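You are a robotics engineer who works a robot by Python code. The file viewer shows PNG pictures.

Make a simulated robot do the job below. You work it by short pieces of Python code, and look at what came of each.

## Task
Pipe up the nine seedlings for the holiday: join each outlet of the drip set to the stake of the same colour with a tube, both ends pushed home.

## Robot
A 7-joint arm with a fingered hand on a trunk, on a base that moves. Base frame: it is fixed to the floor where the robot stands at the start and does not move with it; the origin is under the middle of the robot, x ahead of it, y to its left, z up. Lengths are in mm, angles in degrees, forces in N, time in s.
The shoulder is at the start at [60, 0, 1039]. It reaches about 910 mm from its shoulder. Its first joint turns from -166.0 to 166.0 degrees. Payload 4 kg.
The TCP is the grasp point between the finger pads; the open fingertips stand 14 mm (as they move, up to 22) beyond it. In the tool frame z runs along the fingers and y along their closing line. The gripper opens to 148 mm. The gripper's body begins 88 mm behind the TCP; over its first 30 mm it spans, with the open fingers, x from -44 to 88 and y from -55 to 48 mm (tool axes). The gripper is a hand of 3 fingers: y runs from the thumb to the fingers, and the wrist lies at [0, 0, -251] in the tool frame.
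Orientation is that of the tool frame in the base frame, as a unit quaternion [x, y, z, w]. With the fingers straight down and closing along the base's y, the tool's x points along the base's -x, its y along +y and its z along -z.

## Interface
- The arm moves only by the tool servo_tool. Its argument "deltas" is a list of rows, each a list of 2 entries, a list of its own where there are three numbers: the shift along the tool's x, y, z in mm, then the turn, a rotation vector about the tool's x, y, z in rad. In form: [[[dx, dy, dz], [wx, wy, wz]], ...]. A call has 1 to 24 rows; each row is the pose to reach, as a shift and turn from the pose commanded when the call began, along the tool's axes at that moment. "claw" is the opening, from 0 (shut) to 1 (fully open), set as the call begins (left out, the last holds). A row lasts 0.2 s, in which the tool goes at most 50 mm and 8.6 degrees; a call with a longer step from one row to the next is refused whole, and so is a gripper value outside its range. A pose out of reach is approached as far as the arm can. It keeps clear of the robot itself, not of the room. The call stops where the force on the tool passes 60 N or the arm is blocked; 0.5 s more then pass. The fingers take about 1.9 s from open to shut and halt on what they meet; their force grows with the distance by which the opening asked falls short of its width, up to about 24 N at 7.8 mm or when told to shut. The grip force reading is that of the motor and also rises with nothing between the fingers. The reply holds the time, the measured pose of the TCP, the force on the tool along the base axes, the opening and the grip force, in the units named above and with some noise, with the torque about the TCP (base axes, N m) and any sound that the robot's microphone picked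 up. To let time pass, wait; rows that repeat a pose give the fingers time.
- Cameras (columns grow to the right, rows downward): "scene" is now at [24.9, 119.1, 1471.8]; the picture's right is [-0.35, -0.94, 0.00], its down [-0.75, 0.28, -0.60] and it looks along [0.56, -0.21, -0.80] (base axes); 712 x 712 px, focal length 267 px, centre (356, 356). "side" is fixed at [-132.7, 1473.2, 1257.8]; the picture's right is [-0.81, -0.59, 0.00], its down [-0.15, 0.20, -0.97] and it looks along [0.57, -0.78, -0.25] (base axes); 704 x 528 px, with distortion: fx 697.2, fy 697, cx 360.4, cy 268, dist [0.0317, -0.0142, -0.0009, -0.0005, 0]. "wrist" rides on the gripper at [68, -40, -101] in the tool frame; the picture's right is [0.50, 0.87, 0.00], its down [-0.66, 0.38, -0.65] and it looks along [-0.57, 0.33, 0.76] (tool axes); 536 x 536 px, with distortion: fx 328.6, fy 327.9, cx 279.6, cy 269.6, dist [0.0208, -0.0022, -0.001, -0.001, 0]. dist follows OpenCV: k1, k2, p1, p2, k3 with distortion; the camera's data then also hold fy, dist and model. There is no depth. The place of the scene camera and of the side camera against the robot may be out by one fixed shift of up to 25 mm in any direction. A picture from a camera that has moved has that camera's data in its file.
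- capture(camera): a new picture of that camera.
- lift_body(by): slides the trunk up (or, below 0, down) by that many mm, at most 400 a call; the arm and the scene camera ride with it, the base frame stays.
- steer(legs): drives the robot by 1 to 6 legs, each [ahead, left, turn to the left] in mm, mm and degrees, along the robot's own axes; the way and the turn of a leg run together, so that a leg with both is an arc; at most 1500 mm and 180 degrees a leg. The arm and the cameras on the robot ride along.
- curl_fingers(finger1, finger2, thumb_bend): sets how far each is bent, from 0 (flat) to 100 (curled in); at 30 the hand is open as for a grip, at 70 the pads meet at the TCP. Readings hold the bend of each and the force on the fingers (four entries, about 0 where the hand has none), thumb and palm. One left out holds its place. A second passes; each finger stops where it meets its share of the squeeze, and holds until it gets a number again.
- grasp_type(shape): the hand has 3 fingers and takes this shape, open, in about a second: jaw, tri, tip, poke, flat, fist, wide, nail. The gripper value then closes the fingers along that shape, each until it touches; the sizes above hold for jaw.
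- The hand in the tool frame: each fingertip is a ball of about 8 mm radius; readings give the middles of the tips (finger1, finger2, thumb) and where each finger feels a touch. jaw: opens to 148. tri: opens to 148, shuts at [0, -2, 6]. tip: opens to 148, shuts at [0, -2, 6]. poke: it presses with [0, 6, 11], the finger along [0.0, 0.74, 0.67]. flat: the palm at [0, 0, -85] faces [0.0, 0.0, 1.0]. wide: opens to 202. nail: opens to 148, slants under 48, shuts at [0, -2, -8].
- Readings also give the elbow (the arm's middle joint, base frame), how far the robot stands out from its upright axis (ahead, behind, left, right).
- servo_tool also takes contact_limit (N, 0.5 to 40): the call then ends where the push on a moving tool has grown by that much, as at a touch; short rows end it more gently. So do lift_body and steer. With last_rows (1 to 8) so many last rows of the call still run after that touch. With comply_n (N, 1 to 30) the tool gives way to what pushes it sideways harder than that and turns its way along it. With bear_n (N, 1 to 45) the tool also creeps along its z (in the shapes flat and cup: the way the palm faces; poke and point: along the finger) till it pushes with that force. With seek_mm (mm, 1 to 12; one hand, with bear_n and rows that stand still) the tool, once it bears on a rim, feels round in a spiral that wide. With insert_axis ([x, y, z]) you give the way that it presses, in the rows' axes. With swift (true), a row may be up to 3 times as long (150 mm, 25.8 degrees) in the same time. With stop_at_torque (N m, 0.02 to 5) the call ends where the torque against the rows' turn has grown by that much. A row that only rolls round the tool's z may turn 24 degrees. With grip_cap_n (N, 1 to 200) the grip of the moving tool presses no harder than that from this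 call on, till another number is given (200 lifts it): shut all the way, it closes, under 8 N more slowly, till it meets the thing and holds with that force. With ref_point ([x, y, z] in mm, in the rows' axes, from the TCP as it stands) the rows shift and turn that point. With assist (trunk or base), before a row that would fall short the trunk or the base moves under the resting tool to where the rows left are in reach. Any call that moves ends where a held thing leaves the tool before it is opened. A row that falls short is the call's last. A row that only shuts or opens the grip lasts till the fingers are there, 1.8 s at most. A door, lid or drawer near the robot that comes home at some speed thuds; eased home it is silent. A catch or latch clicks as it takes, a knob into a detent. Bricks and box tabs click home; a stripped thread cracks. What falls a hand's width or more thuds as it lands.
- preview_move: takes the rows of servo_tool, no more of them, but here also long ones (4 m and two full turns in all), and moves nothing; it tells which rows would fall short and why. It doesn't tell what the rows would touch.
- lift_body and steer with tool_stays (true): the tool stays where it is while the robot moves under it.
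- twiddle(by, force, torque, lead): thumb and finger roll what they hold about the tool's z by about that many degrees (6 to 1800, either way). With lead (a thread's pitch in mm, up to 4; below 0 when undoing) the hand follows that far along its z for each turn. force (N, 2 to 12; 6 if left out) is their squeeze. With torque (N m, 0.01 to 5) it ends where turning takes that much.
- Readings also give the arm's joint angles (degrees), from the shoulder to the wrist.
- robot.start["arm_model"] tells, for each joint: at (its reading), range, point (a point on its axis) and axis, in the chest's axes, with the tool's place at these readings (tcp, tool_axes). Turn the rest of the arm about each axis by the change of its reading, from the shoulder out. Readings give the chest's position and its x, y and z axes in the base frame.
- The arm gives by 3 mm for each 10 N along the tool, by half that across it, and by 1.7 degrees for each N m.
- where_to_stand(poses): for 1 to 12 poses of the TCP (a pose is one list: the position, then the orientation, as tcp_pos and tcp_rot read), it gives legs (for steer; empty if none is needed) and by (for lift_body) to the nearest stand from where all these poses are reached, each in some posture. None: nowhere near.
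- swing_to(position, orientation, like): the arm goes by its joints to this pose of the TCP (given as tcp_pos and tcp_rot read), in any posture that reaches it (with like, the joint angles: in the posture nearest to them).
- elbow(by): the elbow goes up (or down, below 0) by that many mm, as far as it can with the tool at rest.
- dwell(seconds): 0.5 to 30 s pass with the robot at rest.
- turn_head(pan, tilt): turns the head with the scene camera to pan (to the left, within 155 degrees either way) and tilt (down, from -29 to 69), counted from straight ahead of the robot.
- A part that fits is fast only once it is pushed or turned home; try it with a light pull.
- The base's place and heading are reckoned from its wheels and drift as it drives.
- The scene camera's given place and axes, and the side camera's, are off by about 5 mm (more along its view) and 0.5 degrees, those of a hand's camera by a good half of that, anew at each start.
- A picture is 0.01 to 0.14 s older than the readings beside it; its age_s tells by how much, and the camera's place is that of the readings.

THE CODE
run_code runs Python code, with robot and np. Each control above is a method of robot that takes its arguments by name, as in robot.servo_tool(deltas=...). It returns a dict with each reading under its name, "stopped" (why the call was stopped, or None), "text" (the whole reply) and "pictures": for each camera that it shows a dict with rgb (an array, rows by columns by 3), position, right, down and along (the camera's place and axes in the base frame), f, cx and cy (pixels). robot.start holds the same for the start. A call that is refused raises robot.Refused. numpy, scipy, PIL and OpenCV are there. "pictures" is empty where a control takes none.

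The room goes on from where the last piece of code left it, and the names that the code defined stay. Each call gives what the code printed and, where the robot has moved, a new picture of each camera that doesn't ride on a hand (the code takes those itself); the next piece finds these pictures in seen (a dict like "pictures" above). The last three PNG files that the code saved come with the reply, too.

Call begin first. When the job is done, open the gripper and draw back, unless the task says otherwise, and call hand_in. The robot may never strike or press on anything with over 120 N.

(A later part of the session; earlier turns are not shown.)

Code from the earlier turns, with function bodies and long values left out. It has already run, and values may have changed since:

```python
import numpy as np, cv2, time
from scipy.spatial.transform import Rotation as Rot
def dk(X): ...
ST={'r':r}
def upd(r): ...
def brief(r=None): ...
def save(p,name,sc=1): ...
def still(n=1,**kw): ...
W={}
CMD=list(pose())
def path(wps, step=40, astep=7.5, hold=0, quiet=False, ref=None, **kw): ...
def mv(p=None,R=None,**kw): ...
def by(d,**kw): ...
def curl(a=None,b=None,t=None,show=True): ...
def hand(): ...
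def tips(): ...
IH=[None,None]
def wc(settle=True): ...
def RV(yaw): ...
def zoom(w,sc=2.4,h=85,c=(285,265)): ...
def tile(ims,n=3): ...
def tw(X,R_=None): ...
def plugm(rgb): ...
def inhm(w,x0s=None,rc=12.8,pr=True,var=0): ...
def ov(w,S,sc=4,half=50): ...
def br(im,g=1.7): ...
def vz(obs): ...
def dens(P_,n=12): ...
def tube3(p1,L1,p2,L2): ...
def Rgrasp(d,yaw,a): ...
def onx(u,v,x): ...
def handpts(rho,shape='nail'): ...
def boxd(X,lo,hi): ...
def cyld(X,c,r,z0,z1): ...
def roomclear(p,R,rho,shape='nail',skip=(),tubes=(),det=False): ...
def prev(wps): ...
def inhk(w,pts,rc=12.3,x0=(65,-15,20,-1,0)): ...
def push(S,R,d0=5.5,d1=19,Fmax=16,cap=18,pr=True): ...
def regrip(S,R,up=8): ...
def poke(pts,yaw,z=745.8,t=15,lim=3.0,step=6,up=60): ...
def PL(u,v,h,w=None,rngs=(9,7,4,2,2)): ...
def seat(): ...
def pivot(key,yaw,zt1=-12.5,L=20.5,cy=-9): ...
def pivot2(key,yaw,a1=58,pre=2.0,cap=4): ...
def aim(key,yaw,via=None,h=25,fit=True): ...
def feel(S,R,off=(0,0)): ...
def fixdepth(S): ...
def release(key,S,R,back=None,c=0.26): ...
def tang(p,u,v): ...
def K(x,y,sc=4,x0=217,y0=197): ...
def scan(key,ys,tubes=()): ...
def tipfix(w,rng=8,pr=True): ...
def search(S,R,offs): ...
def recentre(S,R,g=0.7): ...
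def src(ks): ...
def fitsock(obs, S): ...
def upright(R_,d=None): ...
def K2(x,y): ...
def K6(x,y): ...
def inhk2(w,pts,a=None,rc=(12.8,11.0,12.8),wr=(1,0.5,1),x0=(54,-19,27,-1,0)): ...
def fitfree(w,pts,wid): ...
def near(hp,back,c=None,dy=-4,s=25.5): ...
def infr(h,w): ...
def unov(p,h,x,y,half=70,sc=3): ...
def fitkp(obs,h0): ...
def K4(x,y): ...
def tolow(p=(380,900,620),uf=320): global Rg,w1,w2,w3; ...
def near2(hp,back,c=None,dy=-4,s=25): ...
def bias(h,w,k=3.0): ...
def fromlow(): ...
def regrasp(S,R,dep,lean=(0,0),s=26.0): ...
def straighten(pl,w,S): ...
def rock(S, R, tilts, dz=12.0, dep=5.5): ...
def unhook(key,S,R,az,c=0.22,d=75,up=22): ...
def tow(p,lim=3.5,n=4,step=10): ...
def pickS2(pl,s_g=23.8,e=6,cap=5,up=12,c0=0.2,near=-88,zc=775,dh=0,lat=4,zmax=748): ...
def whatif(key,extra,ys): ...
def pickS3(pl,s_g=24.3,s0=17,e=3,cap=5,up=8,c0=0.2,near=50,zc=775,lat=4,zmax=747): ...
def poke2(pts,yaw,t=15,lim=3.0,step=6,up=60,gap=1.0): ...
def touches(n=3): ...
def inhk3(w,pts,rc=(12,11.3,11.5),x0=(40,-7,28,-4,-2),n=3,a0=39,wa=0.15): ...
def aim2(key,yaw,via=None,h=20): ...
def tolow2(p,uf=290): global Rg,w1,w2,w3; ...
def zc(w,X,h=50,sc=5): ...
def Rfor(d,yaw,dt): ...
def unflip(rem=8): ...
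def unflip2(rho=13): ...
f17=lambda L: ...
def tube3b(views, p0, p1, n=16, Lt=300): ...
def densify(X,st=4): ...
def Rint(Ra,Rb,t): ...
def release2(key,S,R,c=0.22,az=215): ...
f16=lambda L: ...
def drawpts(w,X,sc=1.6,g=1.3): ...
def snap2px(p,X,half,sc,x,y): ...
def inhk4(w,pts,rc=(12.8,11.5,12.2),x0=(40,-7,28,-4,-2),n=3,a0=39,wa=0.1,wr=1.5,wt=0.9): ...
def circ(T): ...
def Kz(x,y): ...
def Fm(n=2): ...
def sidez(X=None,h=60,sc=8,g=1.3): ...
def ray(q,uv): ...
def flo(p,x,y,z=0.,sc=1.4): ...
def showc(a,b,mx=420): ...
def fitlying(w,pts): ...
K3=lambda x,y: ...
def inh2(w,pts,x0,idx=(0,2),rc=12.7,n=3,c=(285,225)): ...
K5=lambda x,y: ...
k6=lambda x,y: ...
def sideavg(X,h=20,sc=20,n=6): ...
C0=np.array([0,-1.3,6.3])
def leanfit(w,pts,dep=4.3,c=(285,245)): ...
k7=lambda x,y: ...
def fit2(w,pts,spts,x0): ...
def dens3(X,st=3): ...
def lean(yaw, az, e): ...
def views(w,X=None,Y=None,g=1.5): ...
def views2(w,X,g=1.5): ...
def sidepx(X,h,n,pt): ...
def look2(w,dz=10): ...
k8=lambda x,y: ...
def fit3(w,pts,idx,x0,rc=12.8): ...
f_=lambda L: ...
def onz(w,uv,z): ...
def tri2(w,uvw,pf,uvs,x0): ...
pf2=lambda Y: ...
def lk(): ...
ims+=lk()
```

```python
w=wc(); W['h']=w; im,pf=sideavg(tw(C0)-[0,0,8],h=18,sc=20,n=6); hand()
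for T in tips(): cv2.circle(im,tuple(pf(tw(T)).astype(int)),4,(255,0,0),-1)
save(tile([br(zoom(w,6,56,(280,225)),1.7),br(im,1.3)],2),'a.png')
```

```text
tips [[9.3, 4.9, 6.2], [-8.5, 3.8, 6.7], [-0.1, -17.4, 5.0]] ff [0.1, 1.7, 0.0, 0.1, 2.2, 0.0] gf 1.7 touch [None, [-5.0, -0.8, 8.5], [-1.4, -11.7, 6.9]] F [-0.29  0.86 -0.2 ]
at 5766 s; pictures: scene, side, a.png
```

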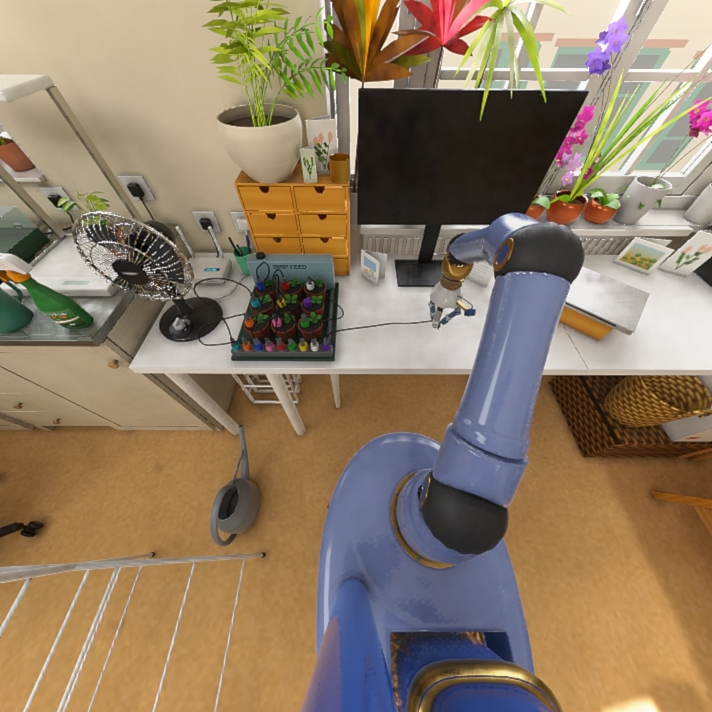

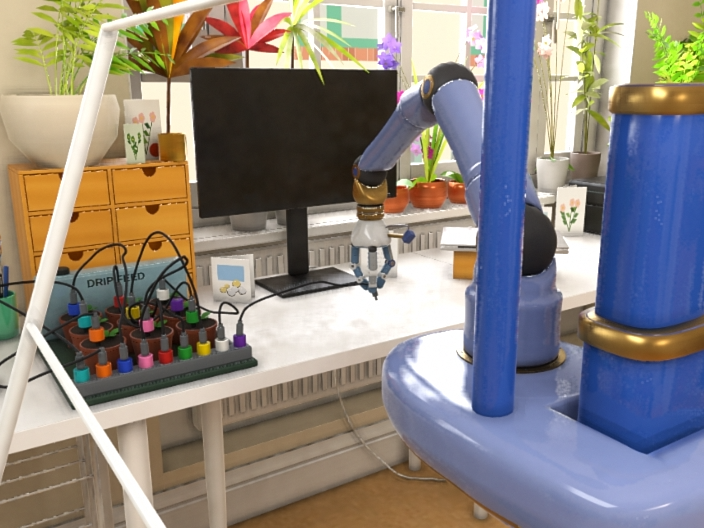

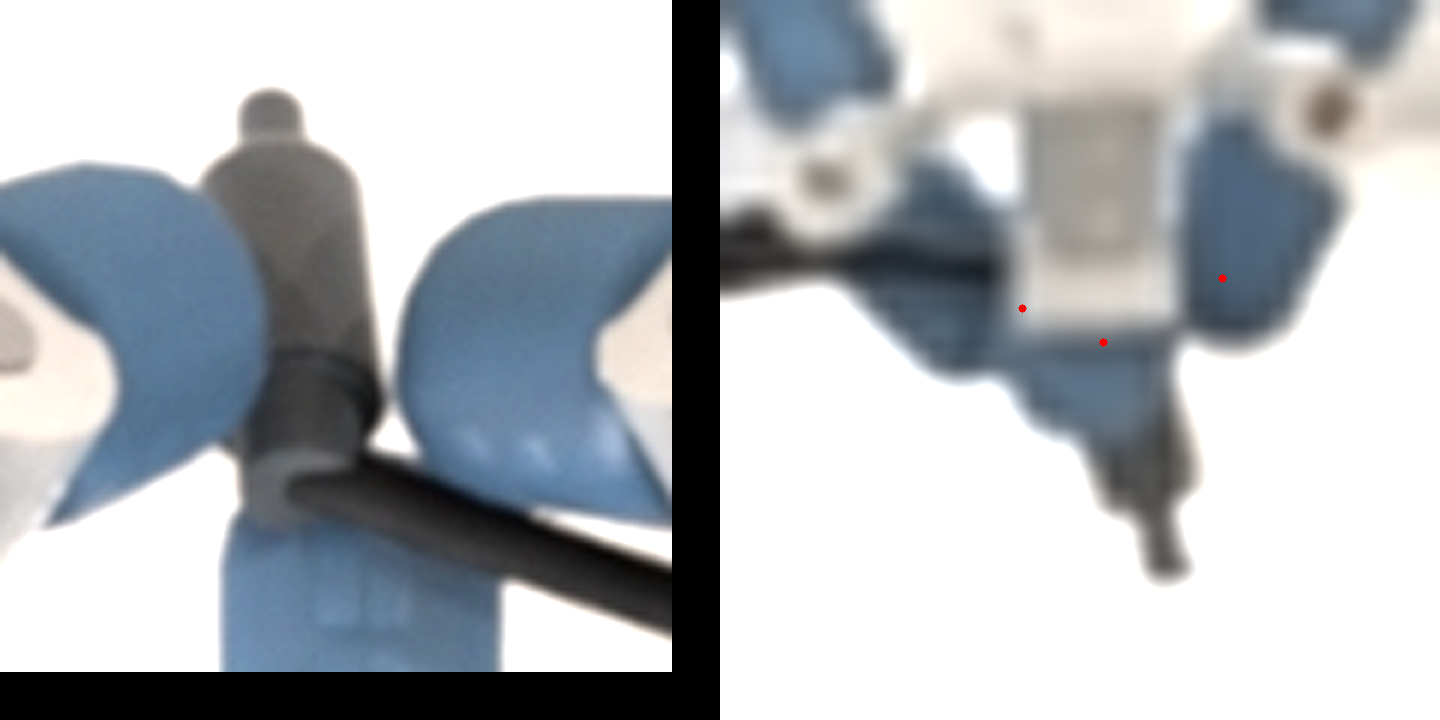

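```python
kk=lambda x,y:(224+(x+.5)/6-.5,169+(y+.5)/6-.5)
ST['ssc']=20
X_,res=tri2(w,kk(271,114),pf,(1168-720-5,572),tw([0,-8,32]))
p_,R_=w['tcp']; print('tip tool',R_.T@(X_-p_),res)
t_,d_=fit3(w,[(0,kk(271,114)),(38.6,kk(303,488))],(1,2),(0,-10,32,0.1,-0.1),rc=11.6)
```

```text
tip tool [  2.6  -10.75  38.9 ] [0.1 0.3 1.5 0.7]
tip [  2.82 -10.92  38.69] top [-1.83 -4.73  0.88] d [ 0.12 -0.16  0.98] tilt 11.6 res [-0.  -0.  -0.   0.   0.2  0.3] s [33.6 35.1 32.3] r [14.8 11.8 11.9]
at 5766 s; pictures: none, as the robot has not moved
```

```python
IH[0]=t_.copy(); IH[1]=d_.copy()
nose=tw(IH[0]); print(nose)
r=path([(np.r_[nose[0]-2,nose[1]+11,745],RV(0))],ref=IH[0],step=5,quiet=True,contact_limit=2)
r=path([(np.r_[nose[0]-2,nose[1]+11,732],RV(0))],ref=IH[0],step=1,contact_limit=1.5); print('nose',tw(IH[0]),Fm(2)); hand()
def lk2():
    w=wc(); W['h']=w; im,pf=sideavg(tw(C0)-[0,0,8],h=18,sc=13,n=4); W['pf']=pf
    return [cv2.resize(br(zoom(w,6,56,(280,225)),1.6),(468,468)),br(im,1.3)]
ims=lk2(); save(tile(ims,4),'a.png')
```

```text
[568.9  493.14 780.84]
t 5771.0 pos [570.28 514.45 773.04] F [-0.49  0.1   0.4 ] w 9.5 gf 0.9 q [20, 50, 13, 84, -14, 48, -92] stop stopped in row 13: the force on the tool changed by as much as was asked; the commanded pose now lies on the row's line, as far along as the tool got 
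nose [567.34 503.53 734.35] [-0.72  0.6  -0.15]
  tips [[11.3, 2.9, 5.3], [-9.5, 4.5, 5.7], [0.3, -20.0, 5.3]] ff [3.3, 0.0, 0.0, 0.0, 2.8, 0.0] gf 3.3 touch [[7.1, -2.4, 6.5], None, [1.0, -13.7, 7.2]] F [-0.91  1.01 -0.1 ]
at 5773 s; pictures: scene, side, a.png
```

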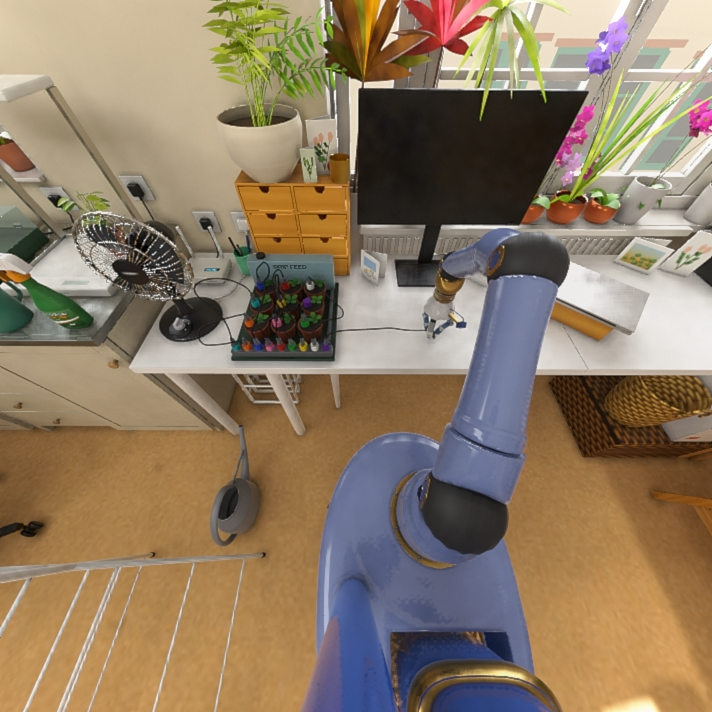

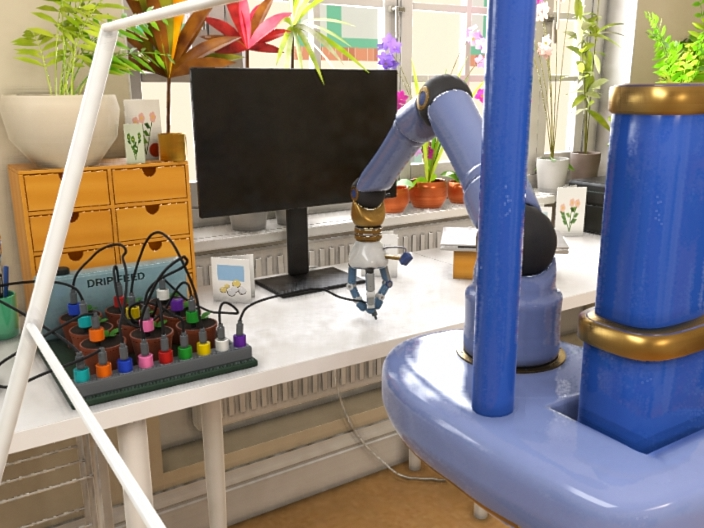

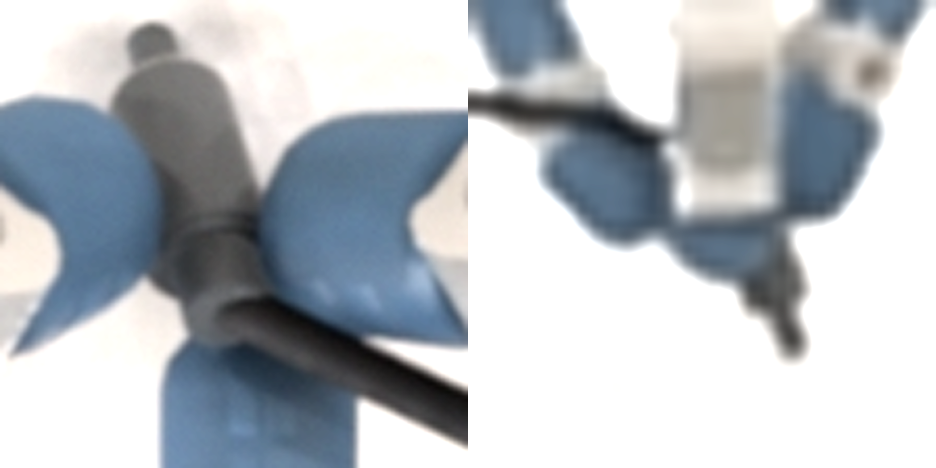

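```python
w=W['h']; pf=W['pf']; s6=672/468; ST['ssc']=13
X_,res=tri2(w,kk(153*s6,40*s6),pf,(792-468-3,350),tw([5,-15,36]))
p_,R_=w['tcp']; print('tip tool',R_.T@(X_-p_),X_,res)
t_,d_=fit3(w,[(0,kk(153*s6,40*s6)),(38.6,kk(226*s6,316*s6))],(0,2),(8,-18,36,0.1,-0.3),rc=12.4)
for i in range(3): upd(robot.dwell(seconds=0.5)); hand()
```

```text
tip tool [  6.18 -16.95  35.64] [564.22 497.65 737.18] [0.1 0.3 1.6 0.7]
tip [  6.12 -16.99  36.  ] top [ 2.26 -5.48 -0.64] d [ 0.1  -0.3   0.95] tilt 18.3 res [-0.   0.  -0.1  0.  -0.2  0. ] s [35.1 36.7 28.8] r [12.2 16.6 12.4]
  tips [[11.1, 2.0, 4.5], [-9.5, 4.5, 5.7], [0.3, -20.0, 5.3]] ff [3.3, 0.0, 0.0, 0.0, 2.8, 0.0] gf 3.7 touch [[7.3, -3.1, 7.2], None, [0.9, -14.1, 7.1]] F [-0.28  1.08  0.5 ]
  tips [[11.1, 2.0, 4.5], [-9.5, 4.5, 5.7], [0.3, -20.0, 5.3]] ff [3.4, 0.0, 0.1, 0.0, 2.9, 0.1] gf 3.0 touch [[6.7, -3.5, 6.6], None, [0.5, -13.7, 7.3]] F [-0.22  0.01 -0.5 ]
  tips [[11.1, 2.0, 4.5], [-9.5, 4.5, 5.7], [0.3, -20.0, 5.3]] ff [3.2, 0.0, 0.0, 0.0, 2.9, 0.0] gf 3.1 touch [[7.3, -2.6, 6.8], None, [1.7, -13.7, 6.6]] F [-0.76 -0.02  0.4 ]
at 5775 s; pictures: scene, side
```

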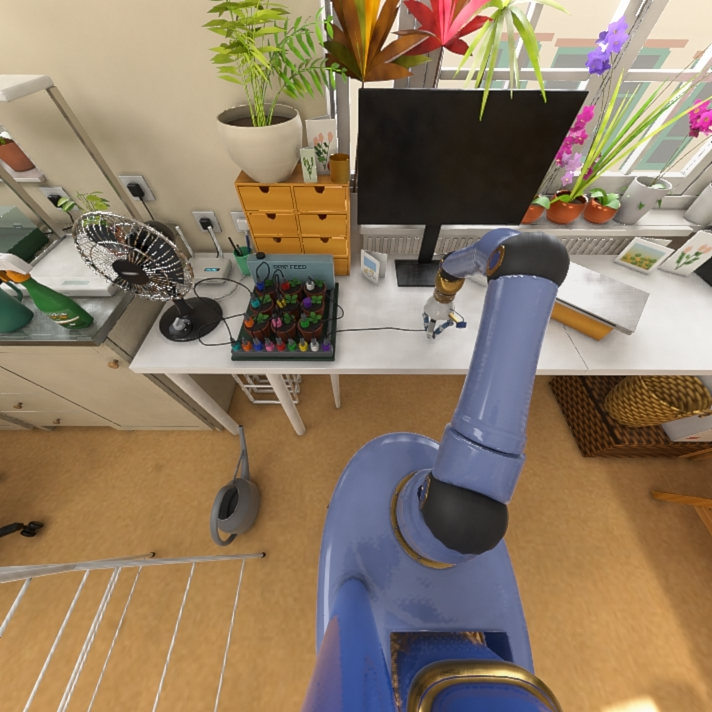

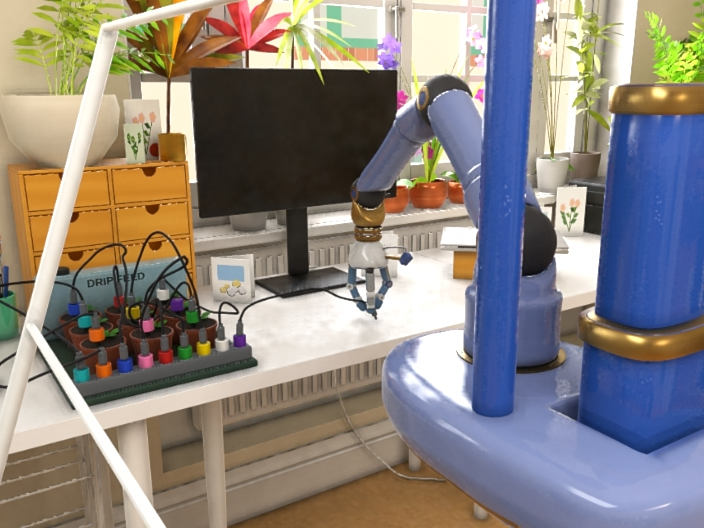

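```python
ims=[]
r=by([0,-1,-1.5],step=0.7,quiet=True); print(Fm(1))
r=by([-1.5,-4.5,-0.7],step=0.8,quiet=True); print(Fm(2)); hand(); ims+=lk2()
r=by([-1.5,-4.5,-0.7],step=0.8,quiet=True); print(Fm(2)); hand(); ims+=lk2()
save(tile(ims,4),'a.png'); brief()
```

```text
[-0.96  1.1   0.2 ]
[0.55 0.37 0.6 ]
  tips [[11.1, 2.0, 4.5], [-9.5, 4.5, 5.7], [0.3, -20.0, 5.3]] ff [3.4, 0.0, 0.0, 0.0, 2.9, 0.1] gf 3.0 touch [[6.6, -3.5, 6.7], None, [1.8, -13.8, 6.6]] F [0.42 0.53 0.9 ]
[-0.17  1.08  1.05]
  tips [[11.1, 2.0, 4.5], [-9.5, 4.5, 5.7], [0.3, -20.0, 5.3]] ff [4.2, 0.0, 0.0, 0.0, 3.0, 0.0] gf 3.6 touch [[6.1, -3.3, 6.1], None, [1.0, -13.4, 6.7]] F [0.06 0.58 0.7 ]
t 5782.3 pos [565.99 506.15 770.34] F [-0.83  0.83  2.  ] w 9.7 gf 4.1 q [21, 50, 13, 84, -14, 48, -93] stop None
at 5782 s; pictures: scene, side, a.png
```

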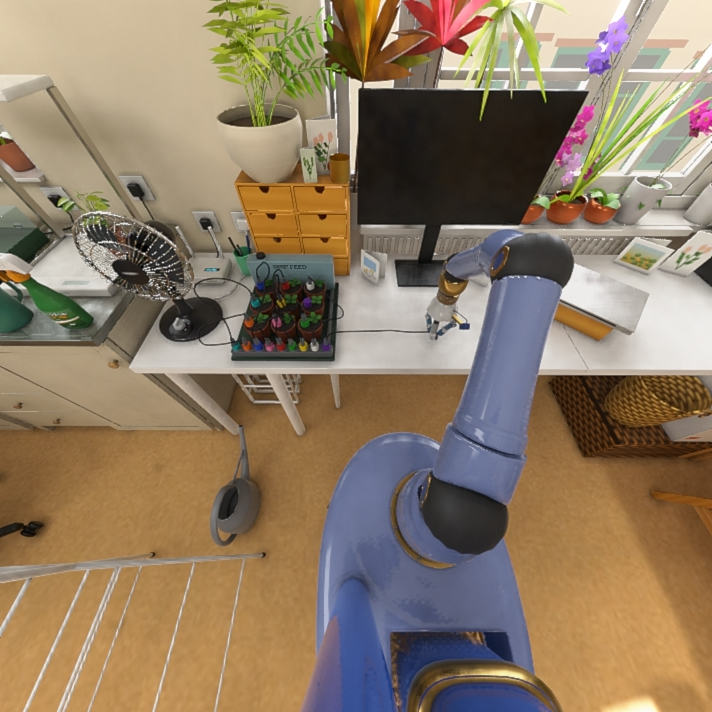

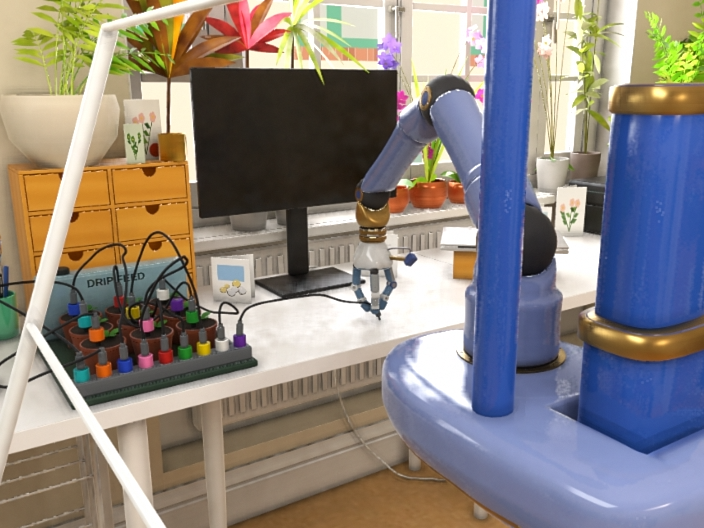

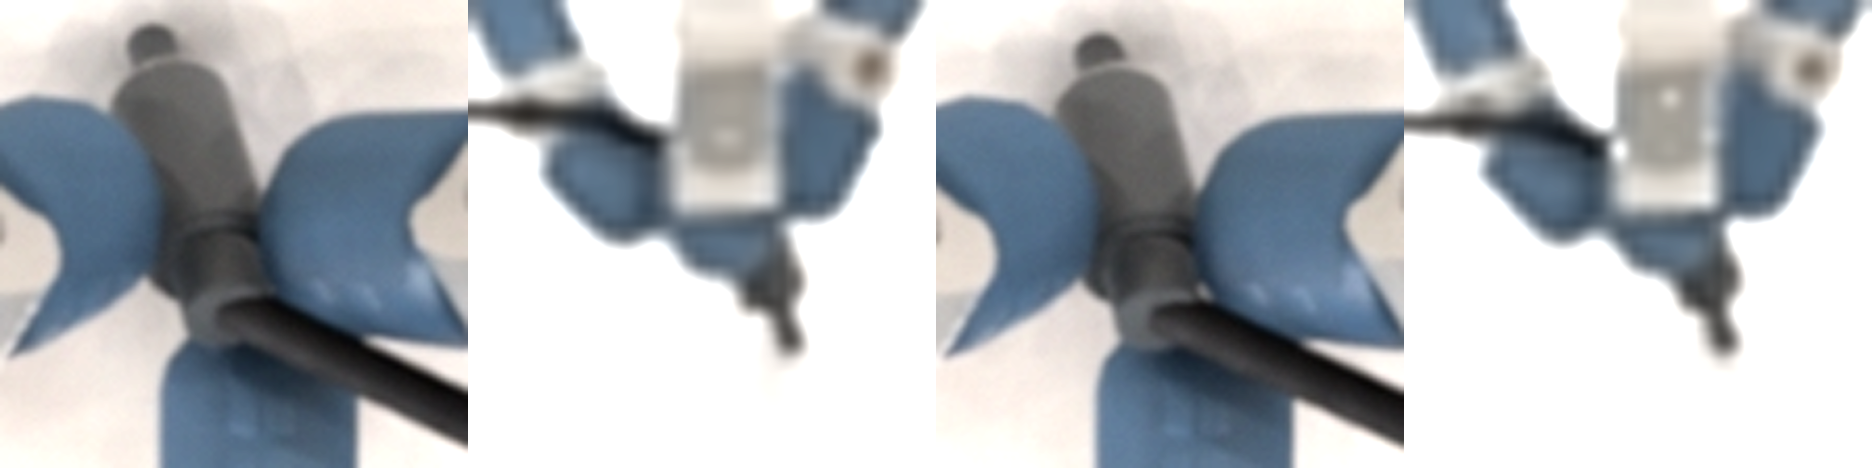

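```python
by([0,0,6],step=2,quiet=True)
def Ralign(d,yaw):
    R0=RV(yaw); a=R0@d; b=np.array([0,0,-1.]); ax=np.cross(a,b); s=np.linalg.norm(ax)
    return Rot.from_rotvec(ax/s*np.arctan2(s,a@b)).as_matrix()@R0
IH[0]=np.array([6.0,-15.8,35.0]); IH[1]=np.array([0.1,-0.28,0.955]); IH[1]/=np.linalg.norm(IH[1])
R=Ralign(IH[1],0); N0=np.array([562,525,736.])
r=path([(N0+[0,0,5],R)],ref=IH[0],step=3,astep=2,quiet=True); ims=lk2(); hand()
log=[]
for dz in np.arange(1,-8.1,-1.0):
    r=mv(N0+[0,0,dz],R,ref=IH[0],step=1,hold=1,quiet=True); F=dk(r['contact_force']); log.append((dz,F.round(1).tolist()))
    if F[2]>7 or r['stopped']: break
print(log); hand(); ims+=lk2(); save(tile(ims,4),'a.png')
```

```text
tips [[11.1, 2.0, 4.5], [-9.5, 4.5, 5.7], [0.3, -20.0, 5.3]] ff [3.4, 0.1, 0.0, 0.1, 3.1, 0.1] gf 3.4 touch [[6.9, -2.9, 6.7], None, [0.5, -13.6, 6.9]] F [ 0.98 -0.2  -0.3 ]
[(1.0, [-0.2, -0.7, -0.3]), (0.0, [-0.6, 0.7, -0.1]), (-1.0, [-0.6, 0.3, 0.6]), (-2.0, [-0.3, 0.7, 2.4]), (-3.0, [0.3, 0.0, 2.9]), (-4.0, [-0.4, 0.6, 5.0]), (-5.0, [0.5, 0.1, 4.3]), (-6.0, [0.2, -1.0, 4.1]), (-7.0, [0.7, -0.1, 4.9]), (-8.0, [-0.9, -0.1, 3.7])]
  tips [[8.9, 2.0, 3.9], [-9.5, 4.5, 5.7], [0.1, -19.0, 4.5]] ff [3.4, 0.2, 0.0, 0.0, 3.6, 0.0] gf 3.6 touch [[4.3, -1.2, 3.8], None, [1.3, -12.4, 5.9]] F [-0.94 -0.11  3.7 ]
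at 5794 s; pictures: scene, side, a.png
```

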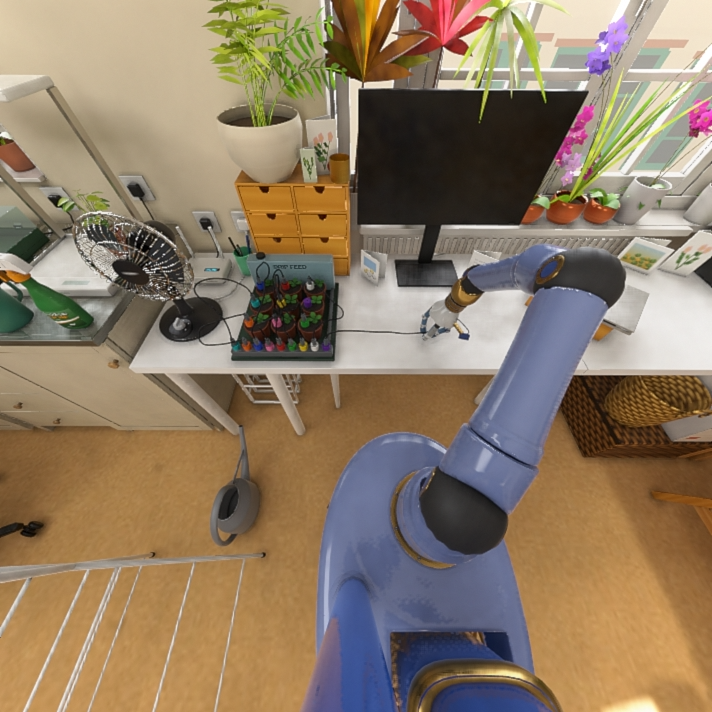

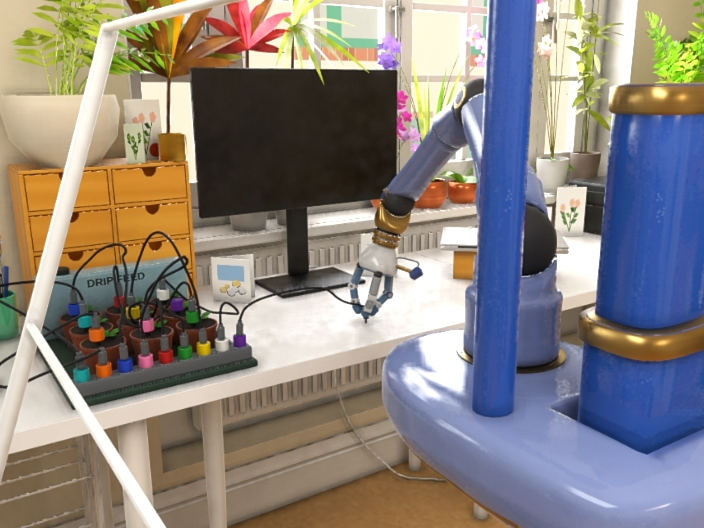

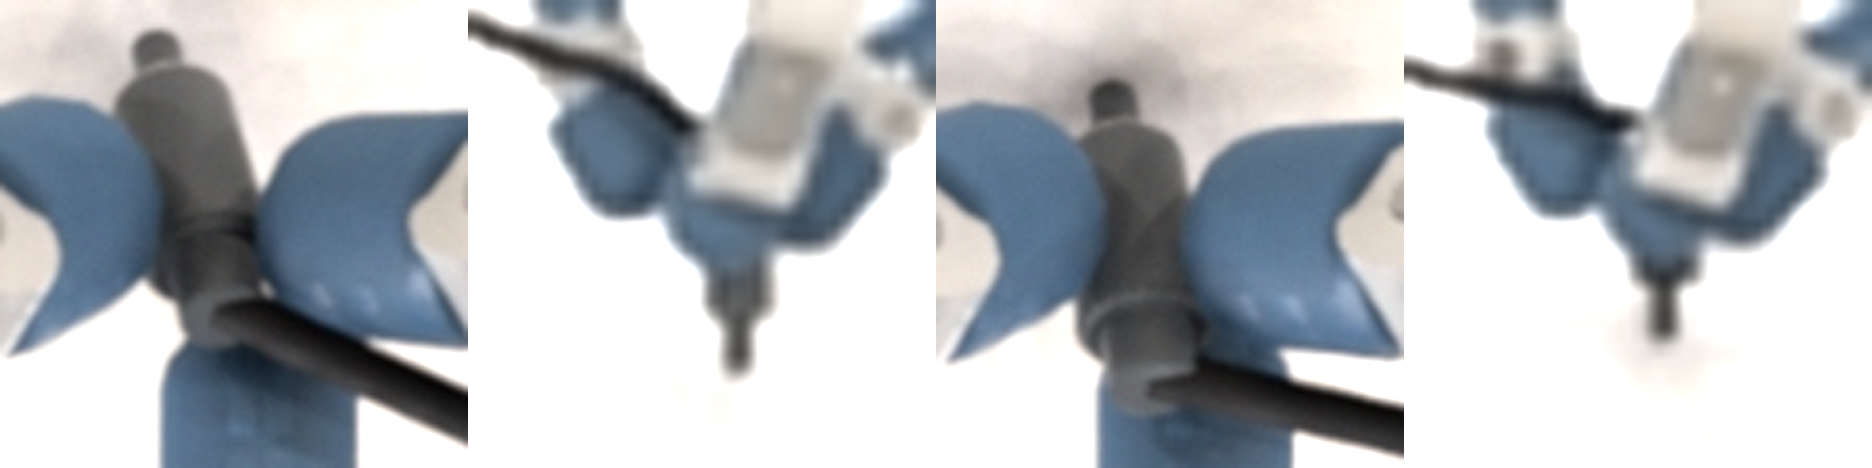

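```python
gp=np.array([1.5,-6.5,5.]); Pg=CMD[0]+CMD[1]@gp; Ra=CMD[1].copy(); log=[]
for i in range(1,7):
    Ri=Ra@Rot.from_rotvec(Rot.from_matrix(Ra.T@RV(0)).as_rotvec()*i/6).as_matrix()
    r=mv(Pg+[0,0,-0.45*i],Ri,ref=gp,step=1,astep=1.5,hold=1,quiet=True); F=dk(r['contact_force']); log.append(F.round(1).tolist())
    if i==3: ims=lk2()
    if F[2]>8 or r['stopped']: break
print(log); hand(); ims+=lk2(); save(tile(ims,4),'a.png'); brief()
```

```text
[[-0.5, -0.0, 3.9], [0.2, -0.1, 3.1], [-1.4, 0.3, 2.8], [-0.1, -0.9, 3.1], [0.7, -1.0, 2.5], [0.3, 0.5, 0.0]]
  tips [[7.2, 6.0, 5.9], [-8.8, 3.7, 6.5], [-0.3, -18.0, 6.6]] ff [0.2, 3.2, 0.0, 0.0, 3.3, 0.0] gf 3.1 touch [None, [-4.4, -0.9, 5.3], [-0.5, -11.5, 6.7]] F [0.33 0.48 0.  ]
t 5800.4 pos [564.91 531.59 762.14] F [ 0.85 -0.16  0.4 ] w 10.4 gf 3.2 q [18, 50, 13, 86, -14, 45, -90] stop None
at 5800 s; pictures: scene, side, a.png
```

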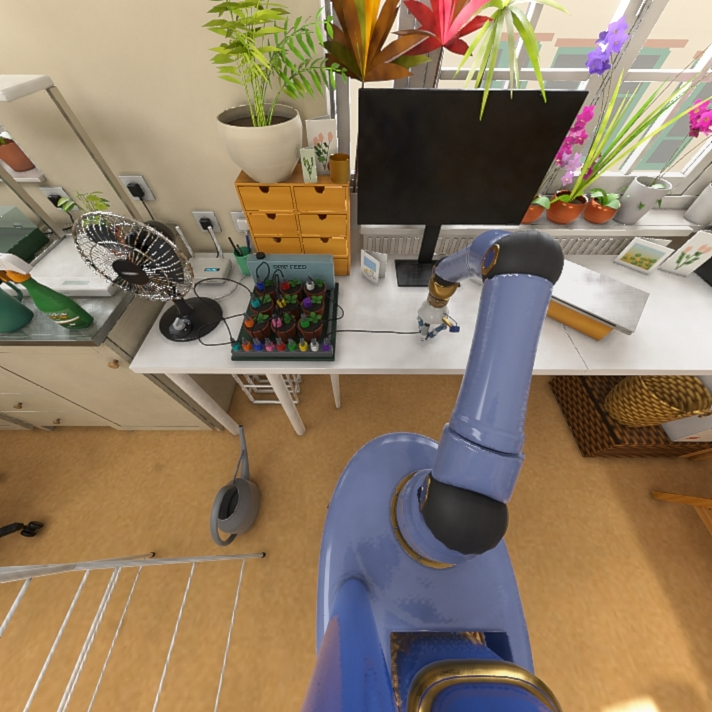

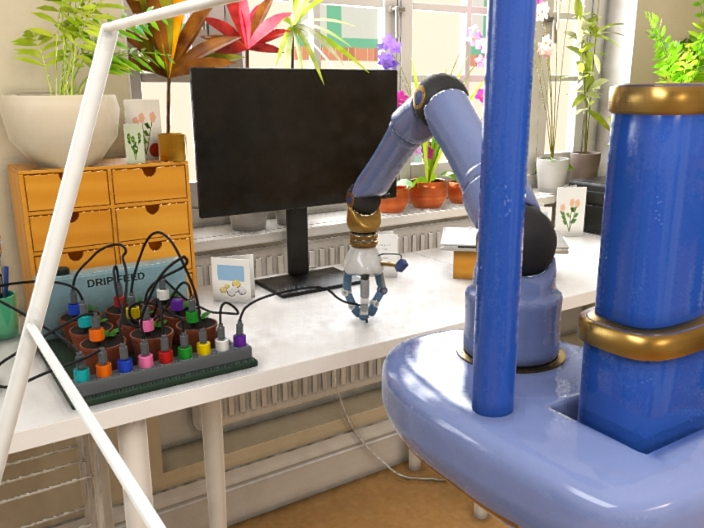

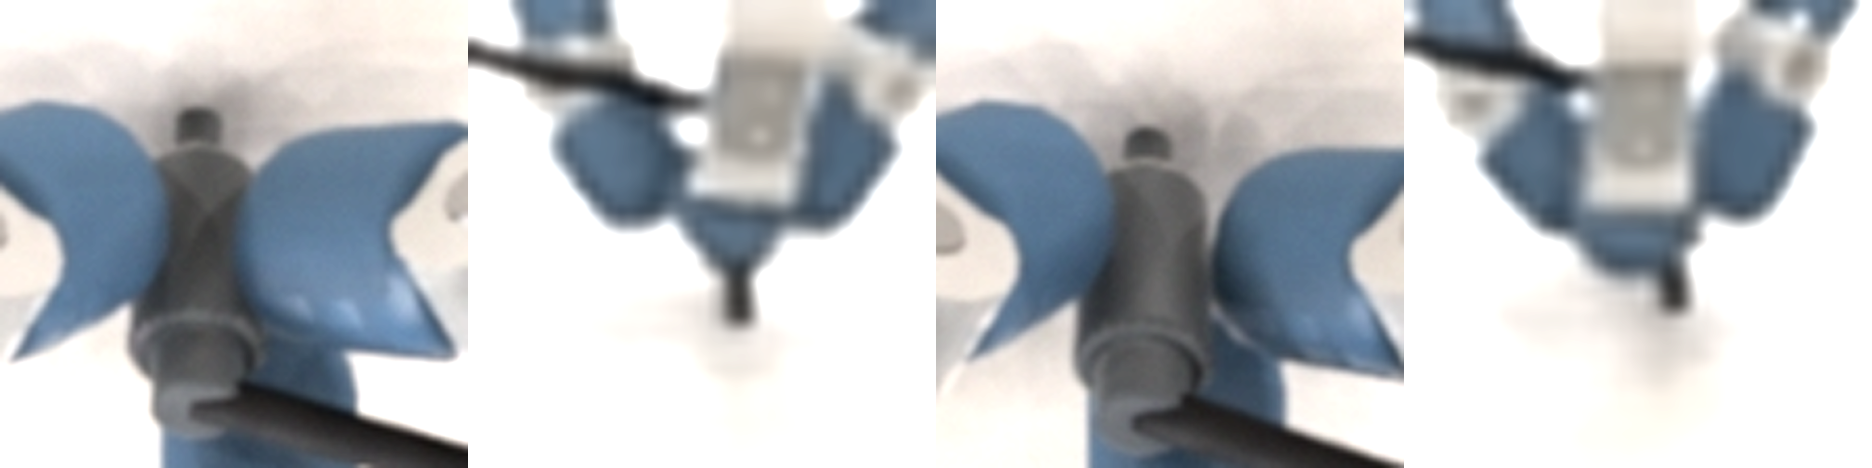

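```python
still(1,grip_cap_n=5)
curl(None,None,67.5)
curl(68.8,68.8,None)
curl(68.0,68.0,None)
ims=lk2()
still(6,claw=0,grip_cap_n=6); hand(); print(circ(tips()))
ims+=lk2(); save(tile(ims,4),'a.png'); brief()
```

```text
tips [[9.9, 5.8, 5.5], [-9.7, 4.4, 6.4], [0.1, -15.6, 7.1]] ff [0.1, 2.6, 0.0, 0.0, 2.4, 0.1] gf 2.4 touch [None, [-4.8, 1.0, 5.1], [0.3, -10.0, 6.8]] F [0.28 0.57 0.  ]
  tips [[9.8, 5.4, 6.1], [-11.5, 8.7, 6.7], [-0.2, -15.2, 5.6]] ff [0.3, 0.2, 0.0, 0.0, 0.0, 0.1] gf 0.3 touch [[4.1, 1.7, 7.1], None, None] F [ 0.04 -0.31  1.6 ]
  tips [[10.9, 6.1, 5.7], [-12.1, 6.8, 7.3], [0.7, -13.3, 6.1]] ff [0.4, 1.5, 0.0, 0.0, 1.0, 0.0] gf 1.6 touch [[3.7, 1.6, 4.8], [-7.0, 2.6, 6.9], [-0.9, -8.4, 7.7]] F [ 1.03  0.15 -0.3 ]
  tips [[9.3, 5.3, 4.6], [-11.0, 7.0, 6.1], [0.0, -12.6, 6.1]] ff [3.3, 4.3, 0.0, 0.0, 3.5, 0.1] gf 4.0 touch [[3.9, 1.3, 3.6], [-7.7, 3.9, 4.6], [-0.8, -7.9, 6.9]] F [-0.63 -0.07 -0.3 ]
(array([-1.41, -0.5 ,  5.6 ]), 12.178575350069732)
t 5807.3 pos [564.87 531.68 762.14] F [-0.59 -0.16  1.  ] w 9.8 gf 4.2 q [18, 50, 13, 86, -14, 45, -90] stop None
at 5807 s; pictures: scene, side, a.png
```

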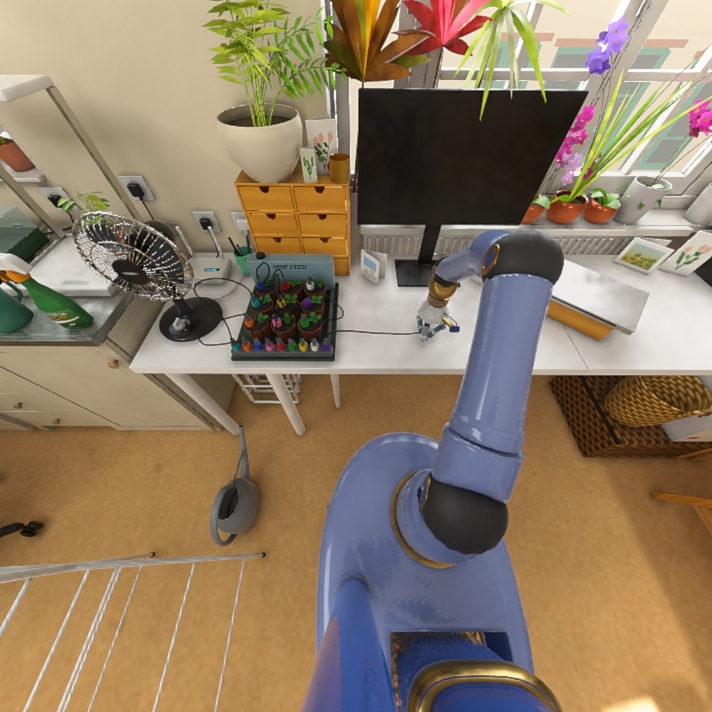

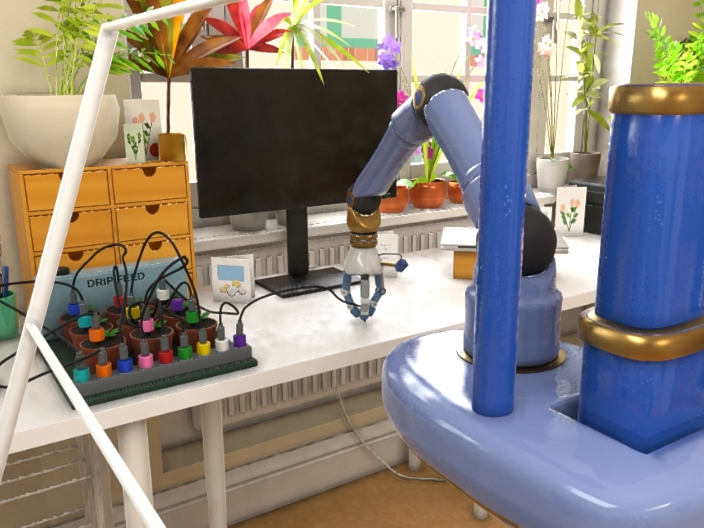

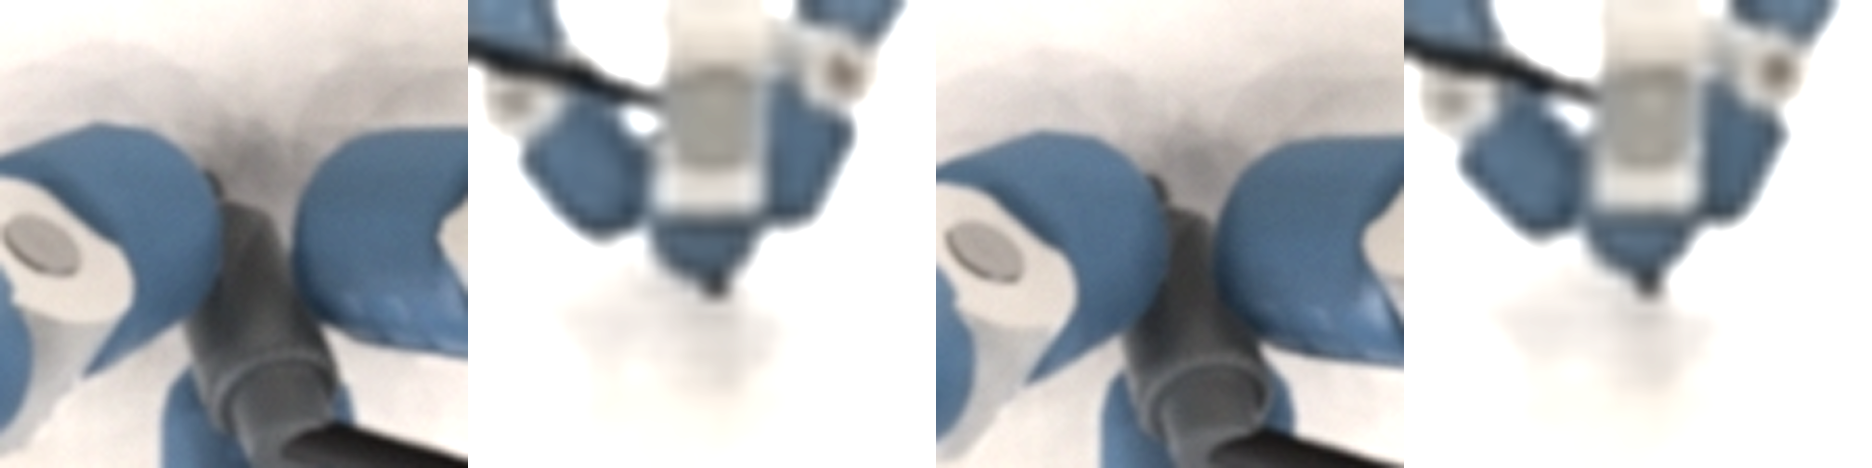

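```python
def lk3():
    w=wc(); W['h']=w; im,pf=sideavg(tw(C0)-[0,0,8],h=17,sc=20,n=6); W['pf']=pf; ST['ssc']=20
    save(tile([br(zoom(w,6,56,(295,240)),1.7),br(im,1.3)],2),'a.png'); return w,pf
w,pf=lk3(); hand(); print(k8(0,0))
```

```text
tips [[9.3, 5.3, 4.6], [-11.4, 7.0, 6.1], [0.0, -12.6, 6.1]] ff [2.9, 4.4, 0.0, 0.0, 3.6, 0.0] gf 4.2 touch [[3.9, 1.4, 3.7], [-6.7, 3.1, 4.6], [-1.2, -7.7, 7.7]] F [0.06 0.58 1.  ]
[238.58 183.58]
at 5808 s; pictures: scene, side, a.png
```

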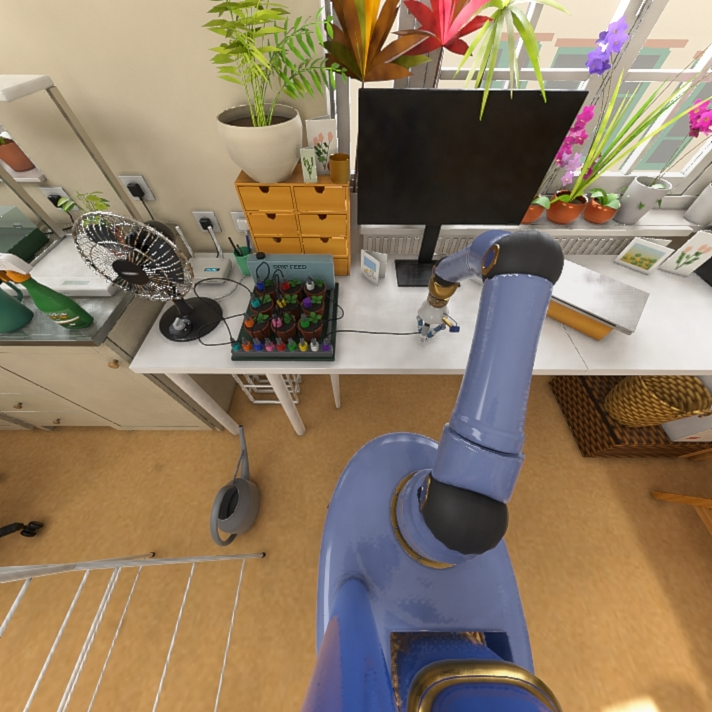

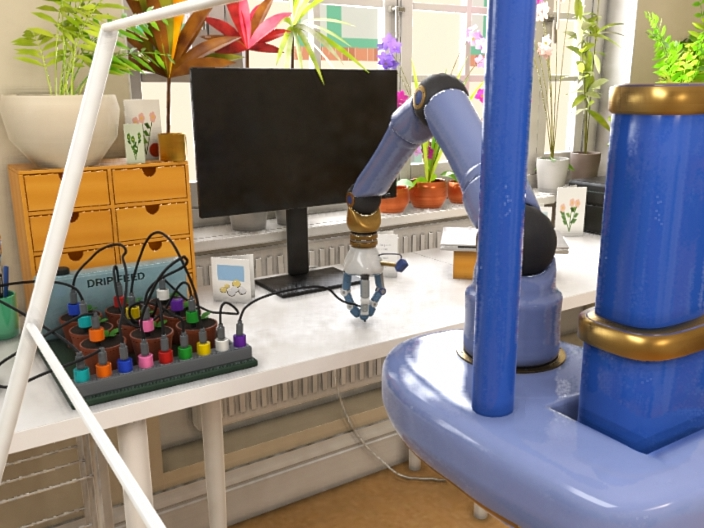

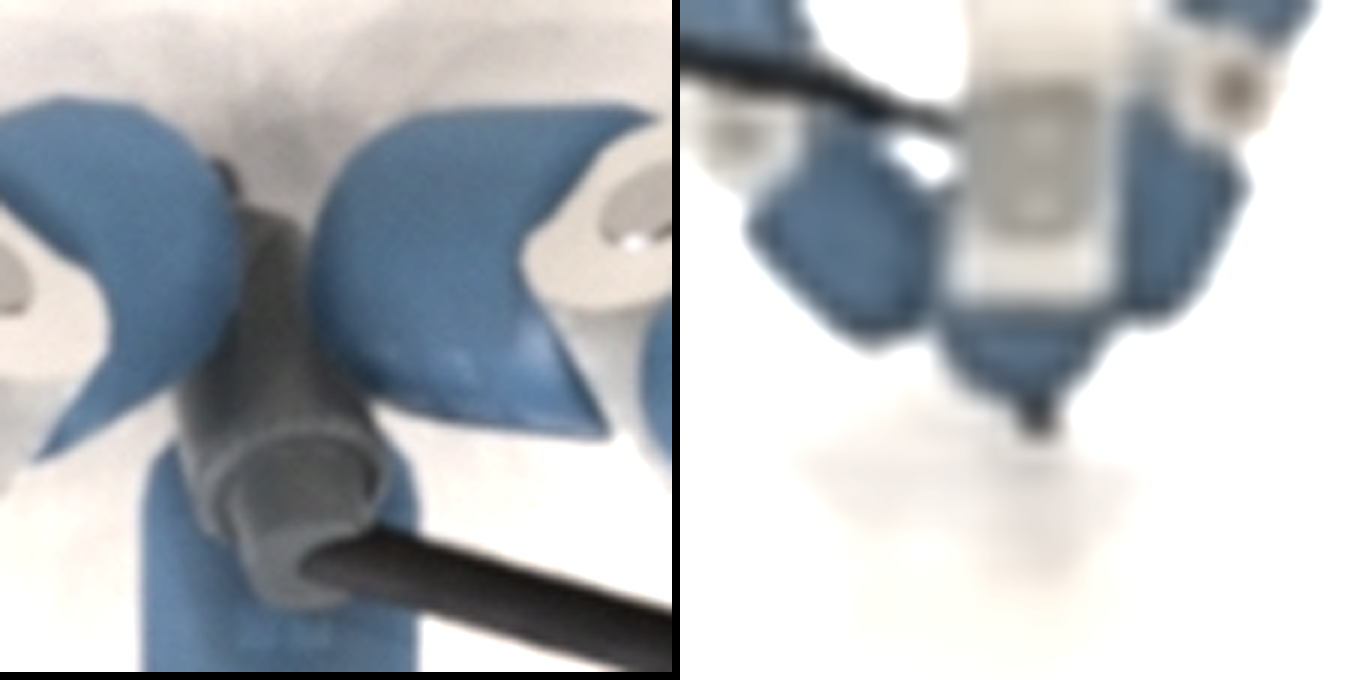

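```python
X_,res=tri2(w,k8(208,185),pf,(1037-680-3,430),tw([-5,-5,25]))
p_,R_=w['tcp']; print('tip tool',R_.T@(X_-p_),X_,res)
t_,d_=fit3(w,[(0,k8(208,185)),(38.6,k8(312,565))],(0,1,2),(-5,-5,25,-0.1,-0.2),rc=12.0)
```

```text
tip tool [-2.43 -5.28 27.14] [567.71 526.01 735.59] [0.1 0.3 1.2 0.7]
tip [-2.18 -5.36 26.96] top [ -2.09   2.79 -10.77] d [-0.   -0.21  0.98] tilt 12.2 res [ 0.2 -0.   0.2 -0.1  0.8  0.  -0.3] s [24.1 23.  18.9] r [12.8 12.  11.7]
at 5808 s; pictures: none, as the robot has not moved
```

```python
print(ST['r']['bend'])
b_=ST['r']['bend']
curl(67.4,67.0,66.8)
ims=lk2()
r=by([0.5,-4.5,4],step=0.8,quiet=True); hand(); ims+=lk2()
save(tile(ims,4),'b.png')
```

```text
[69.0, 67.0, 67.0]
  tips [[11.4, 6.6, 6.3], [-11.4, 7.0, 6.1], [0.5, -16.2, 6.3]] ff [0.4, 0.8, 0.0, 0.1, 0.3, 0.1] gf 0.9 touch [[5.3, 2.6, 3.2], [-5.9, 3.1, 4.6], [-1.4, -8.7, 8.4]] F [-0.25  0.54 -0.3 ]
  tips [[9.5, 7.0, 4.2], [-11.7, 7.4, 5.7], [-0.4, -14.5, 5.7]] ff [1.1, 1.1, 0.0, 0.0, 0.9, 0.0] gf 1.6 touch [[5.3, 2.8, 3.1], [-6.6, 3.7, 5.0], [-1.0, -8.3, 8.0]] F [-0.26  0.32  0.4 ]
at 5812 s; pictures: scene, side, b.png
```

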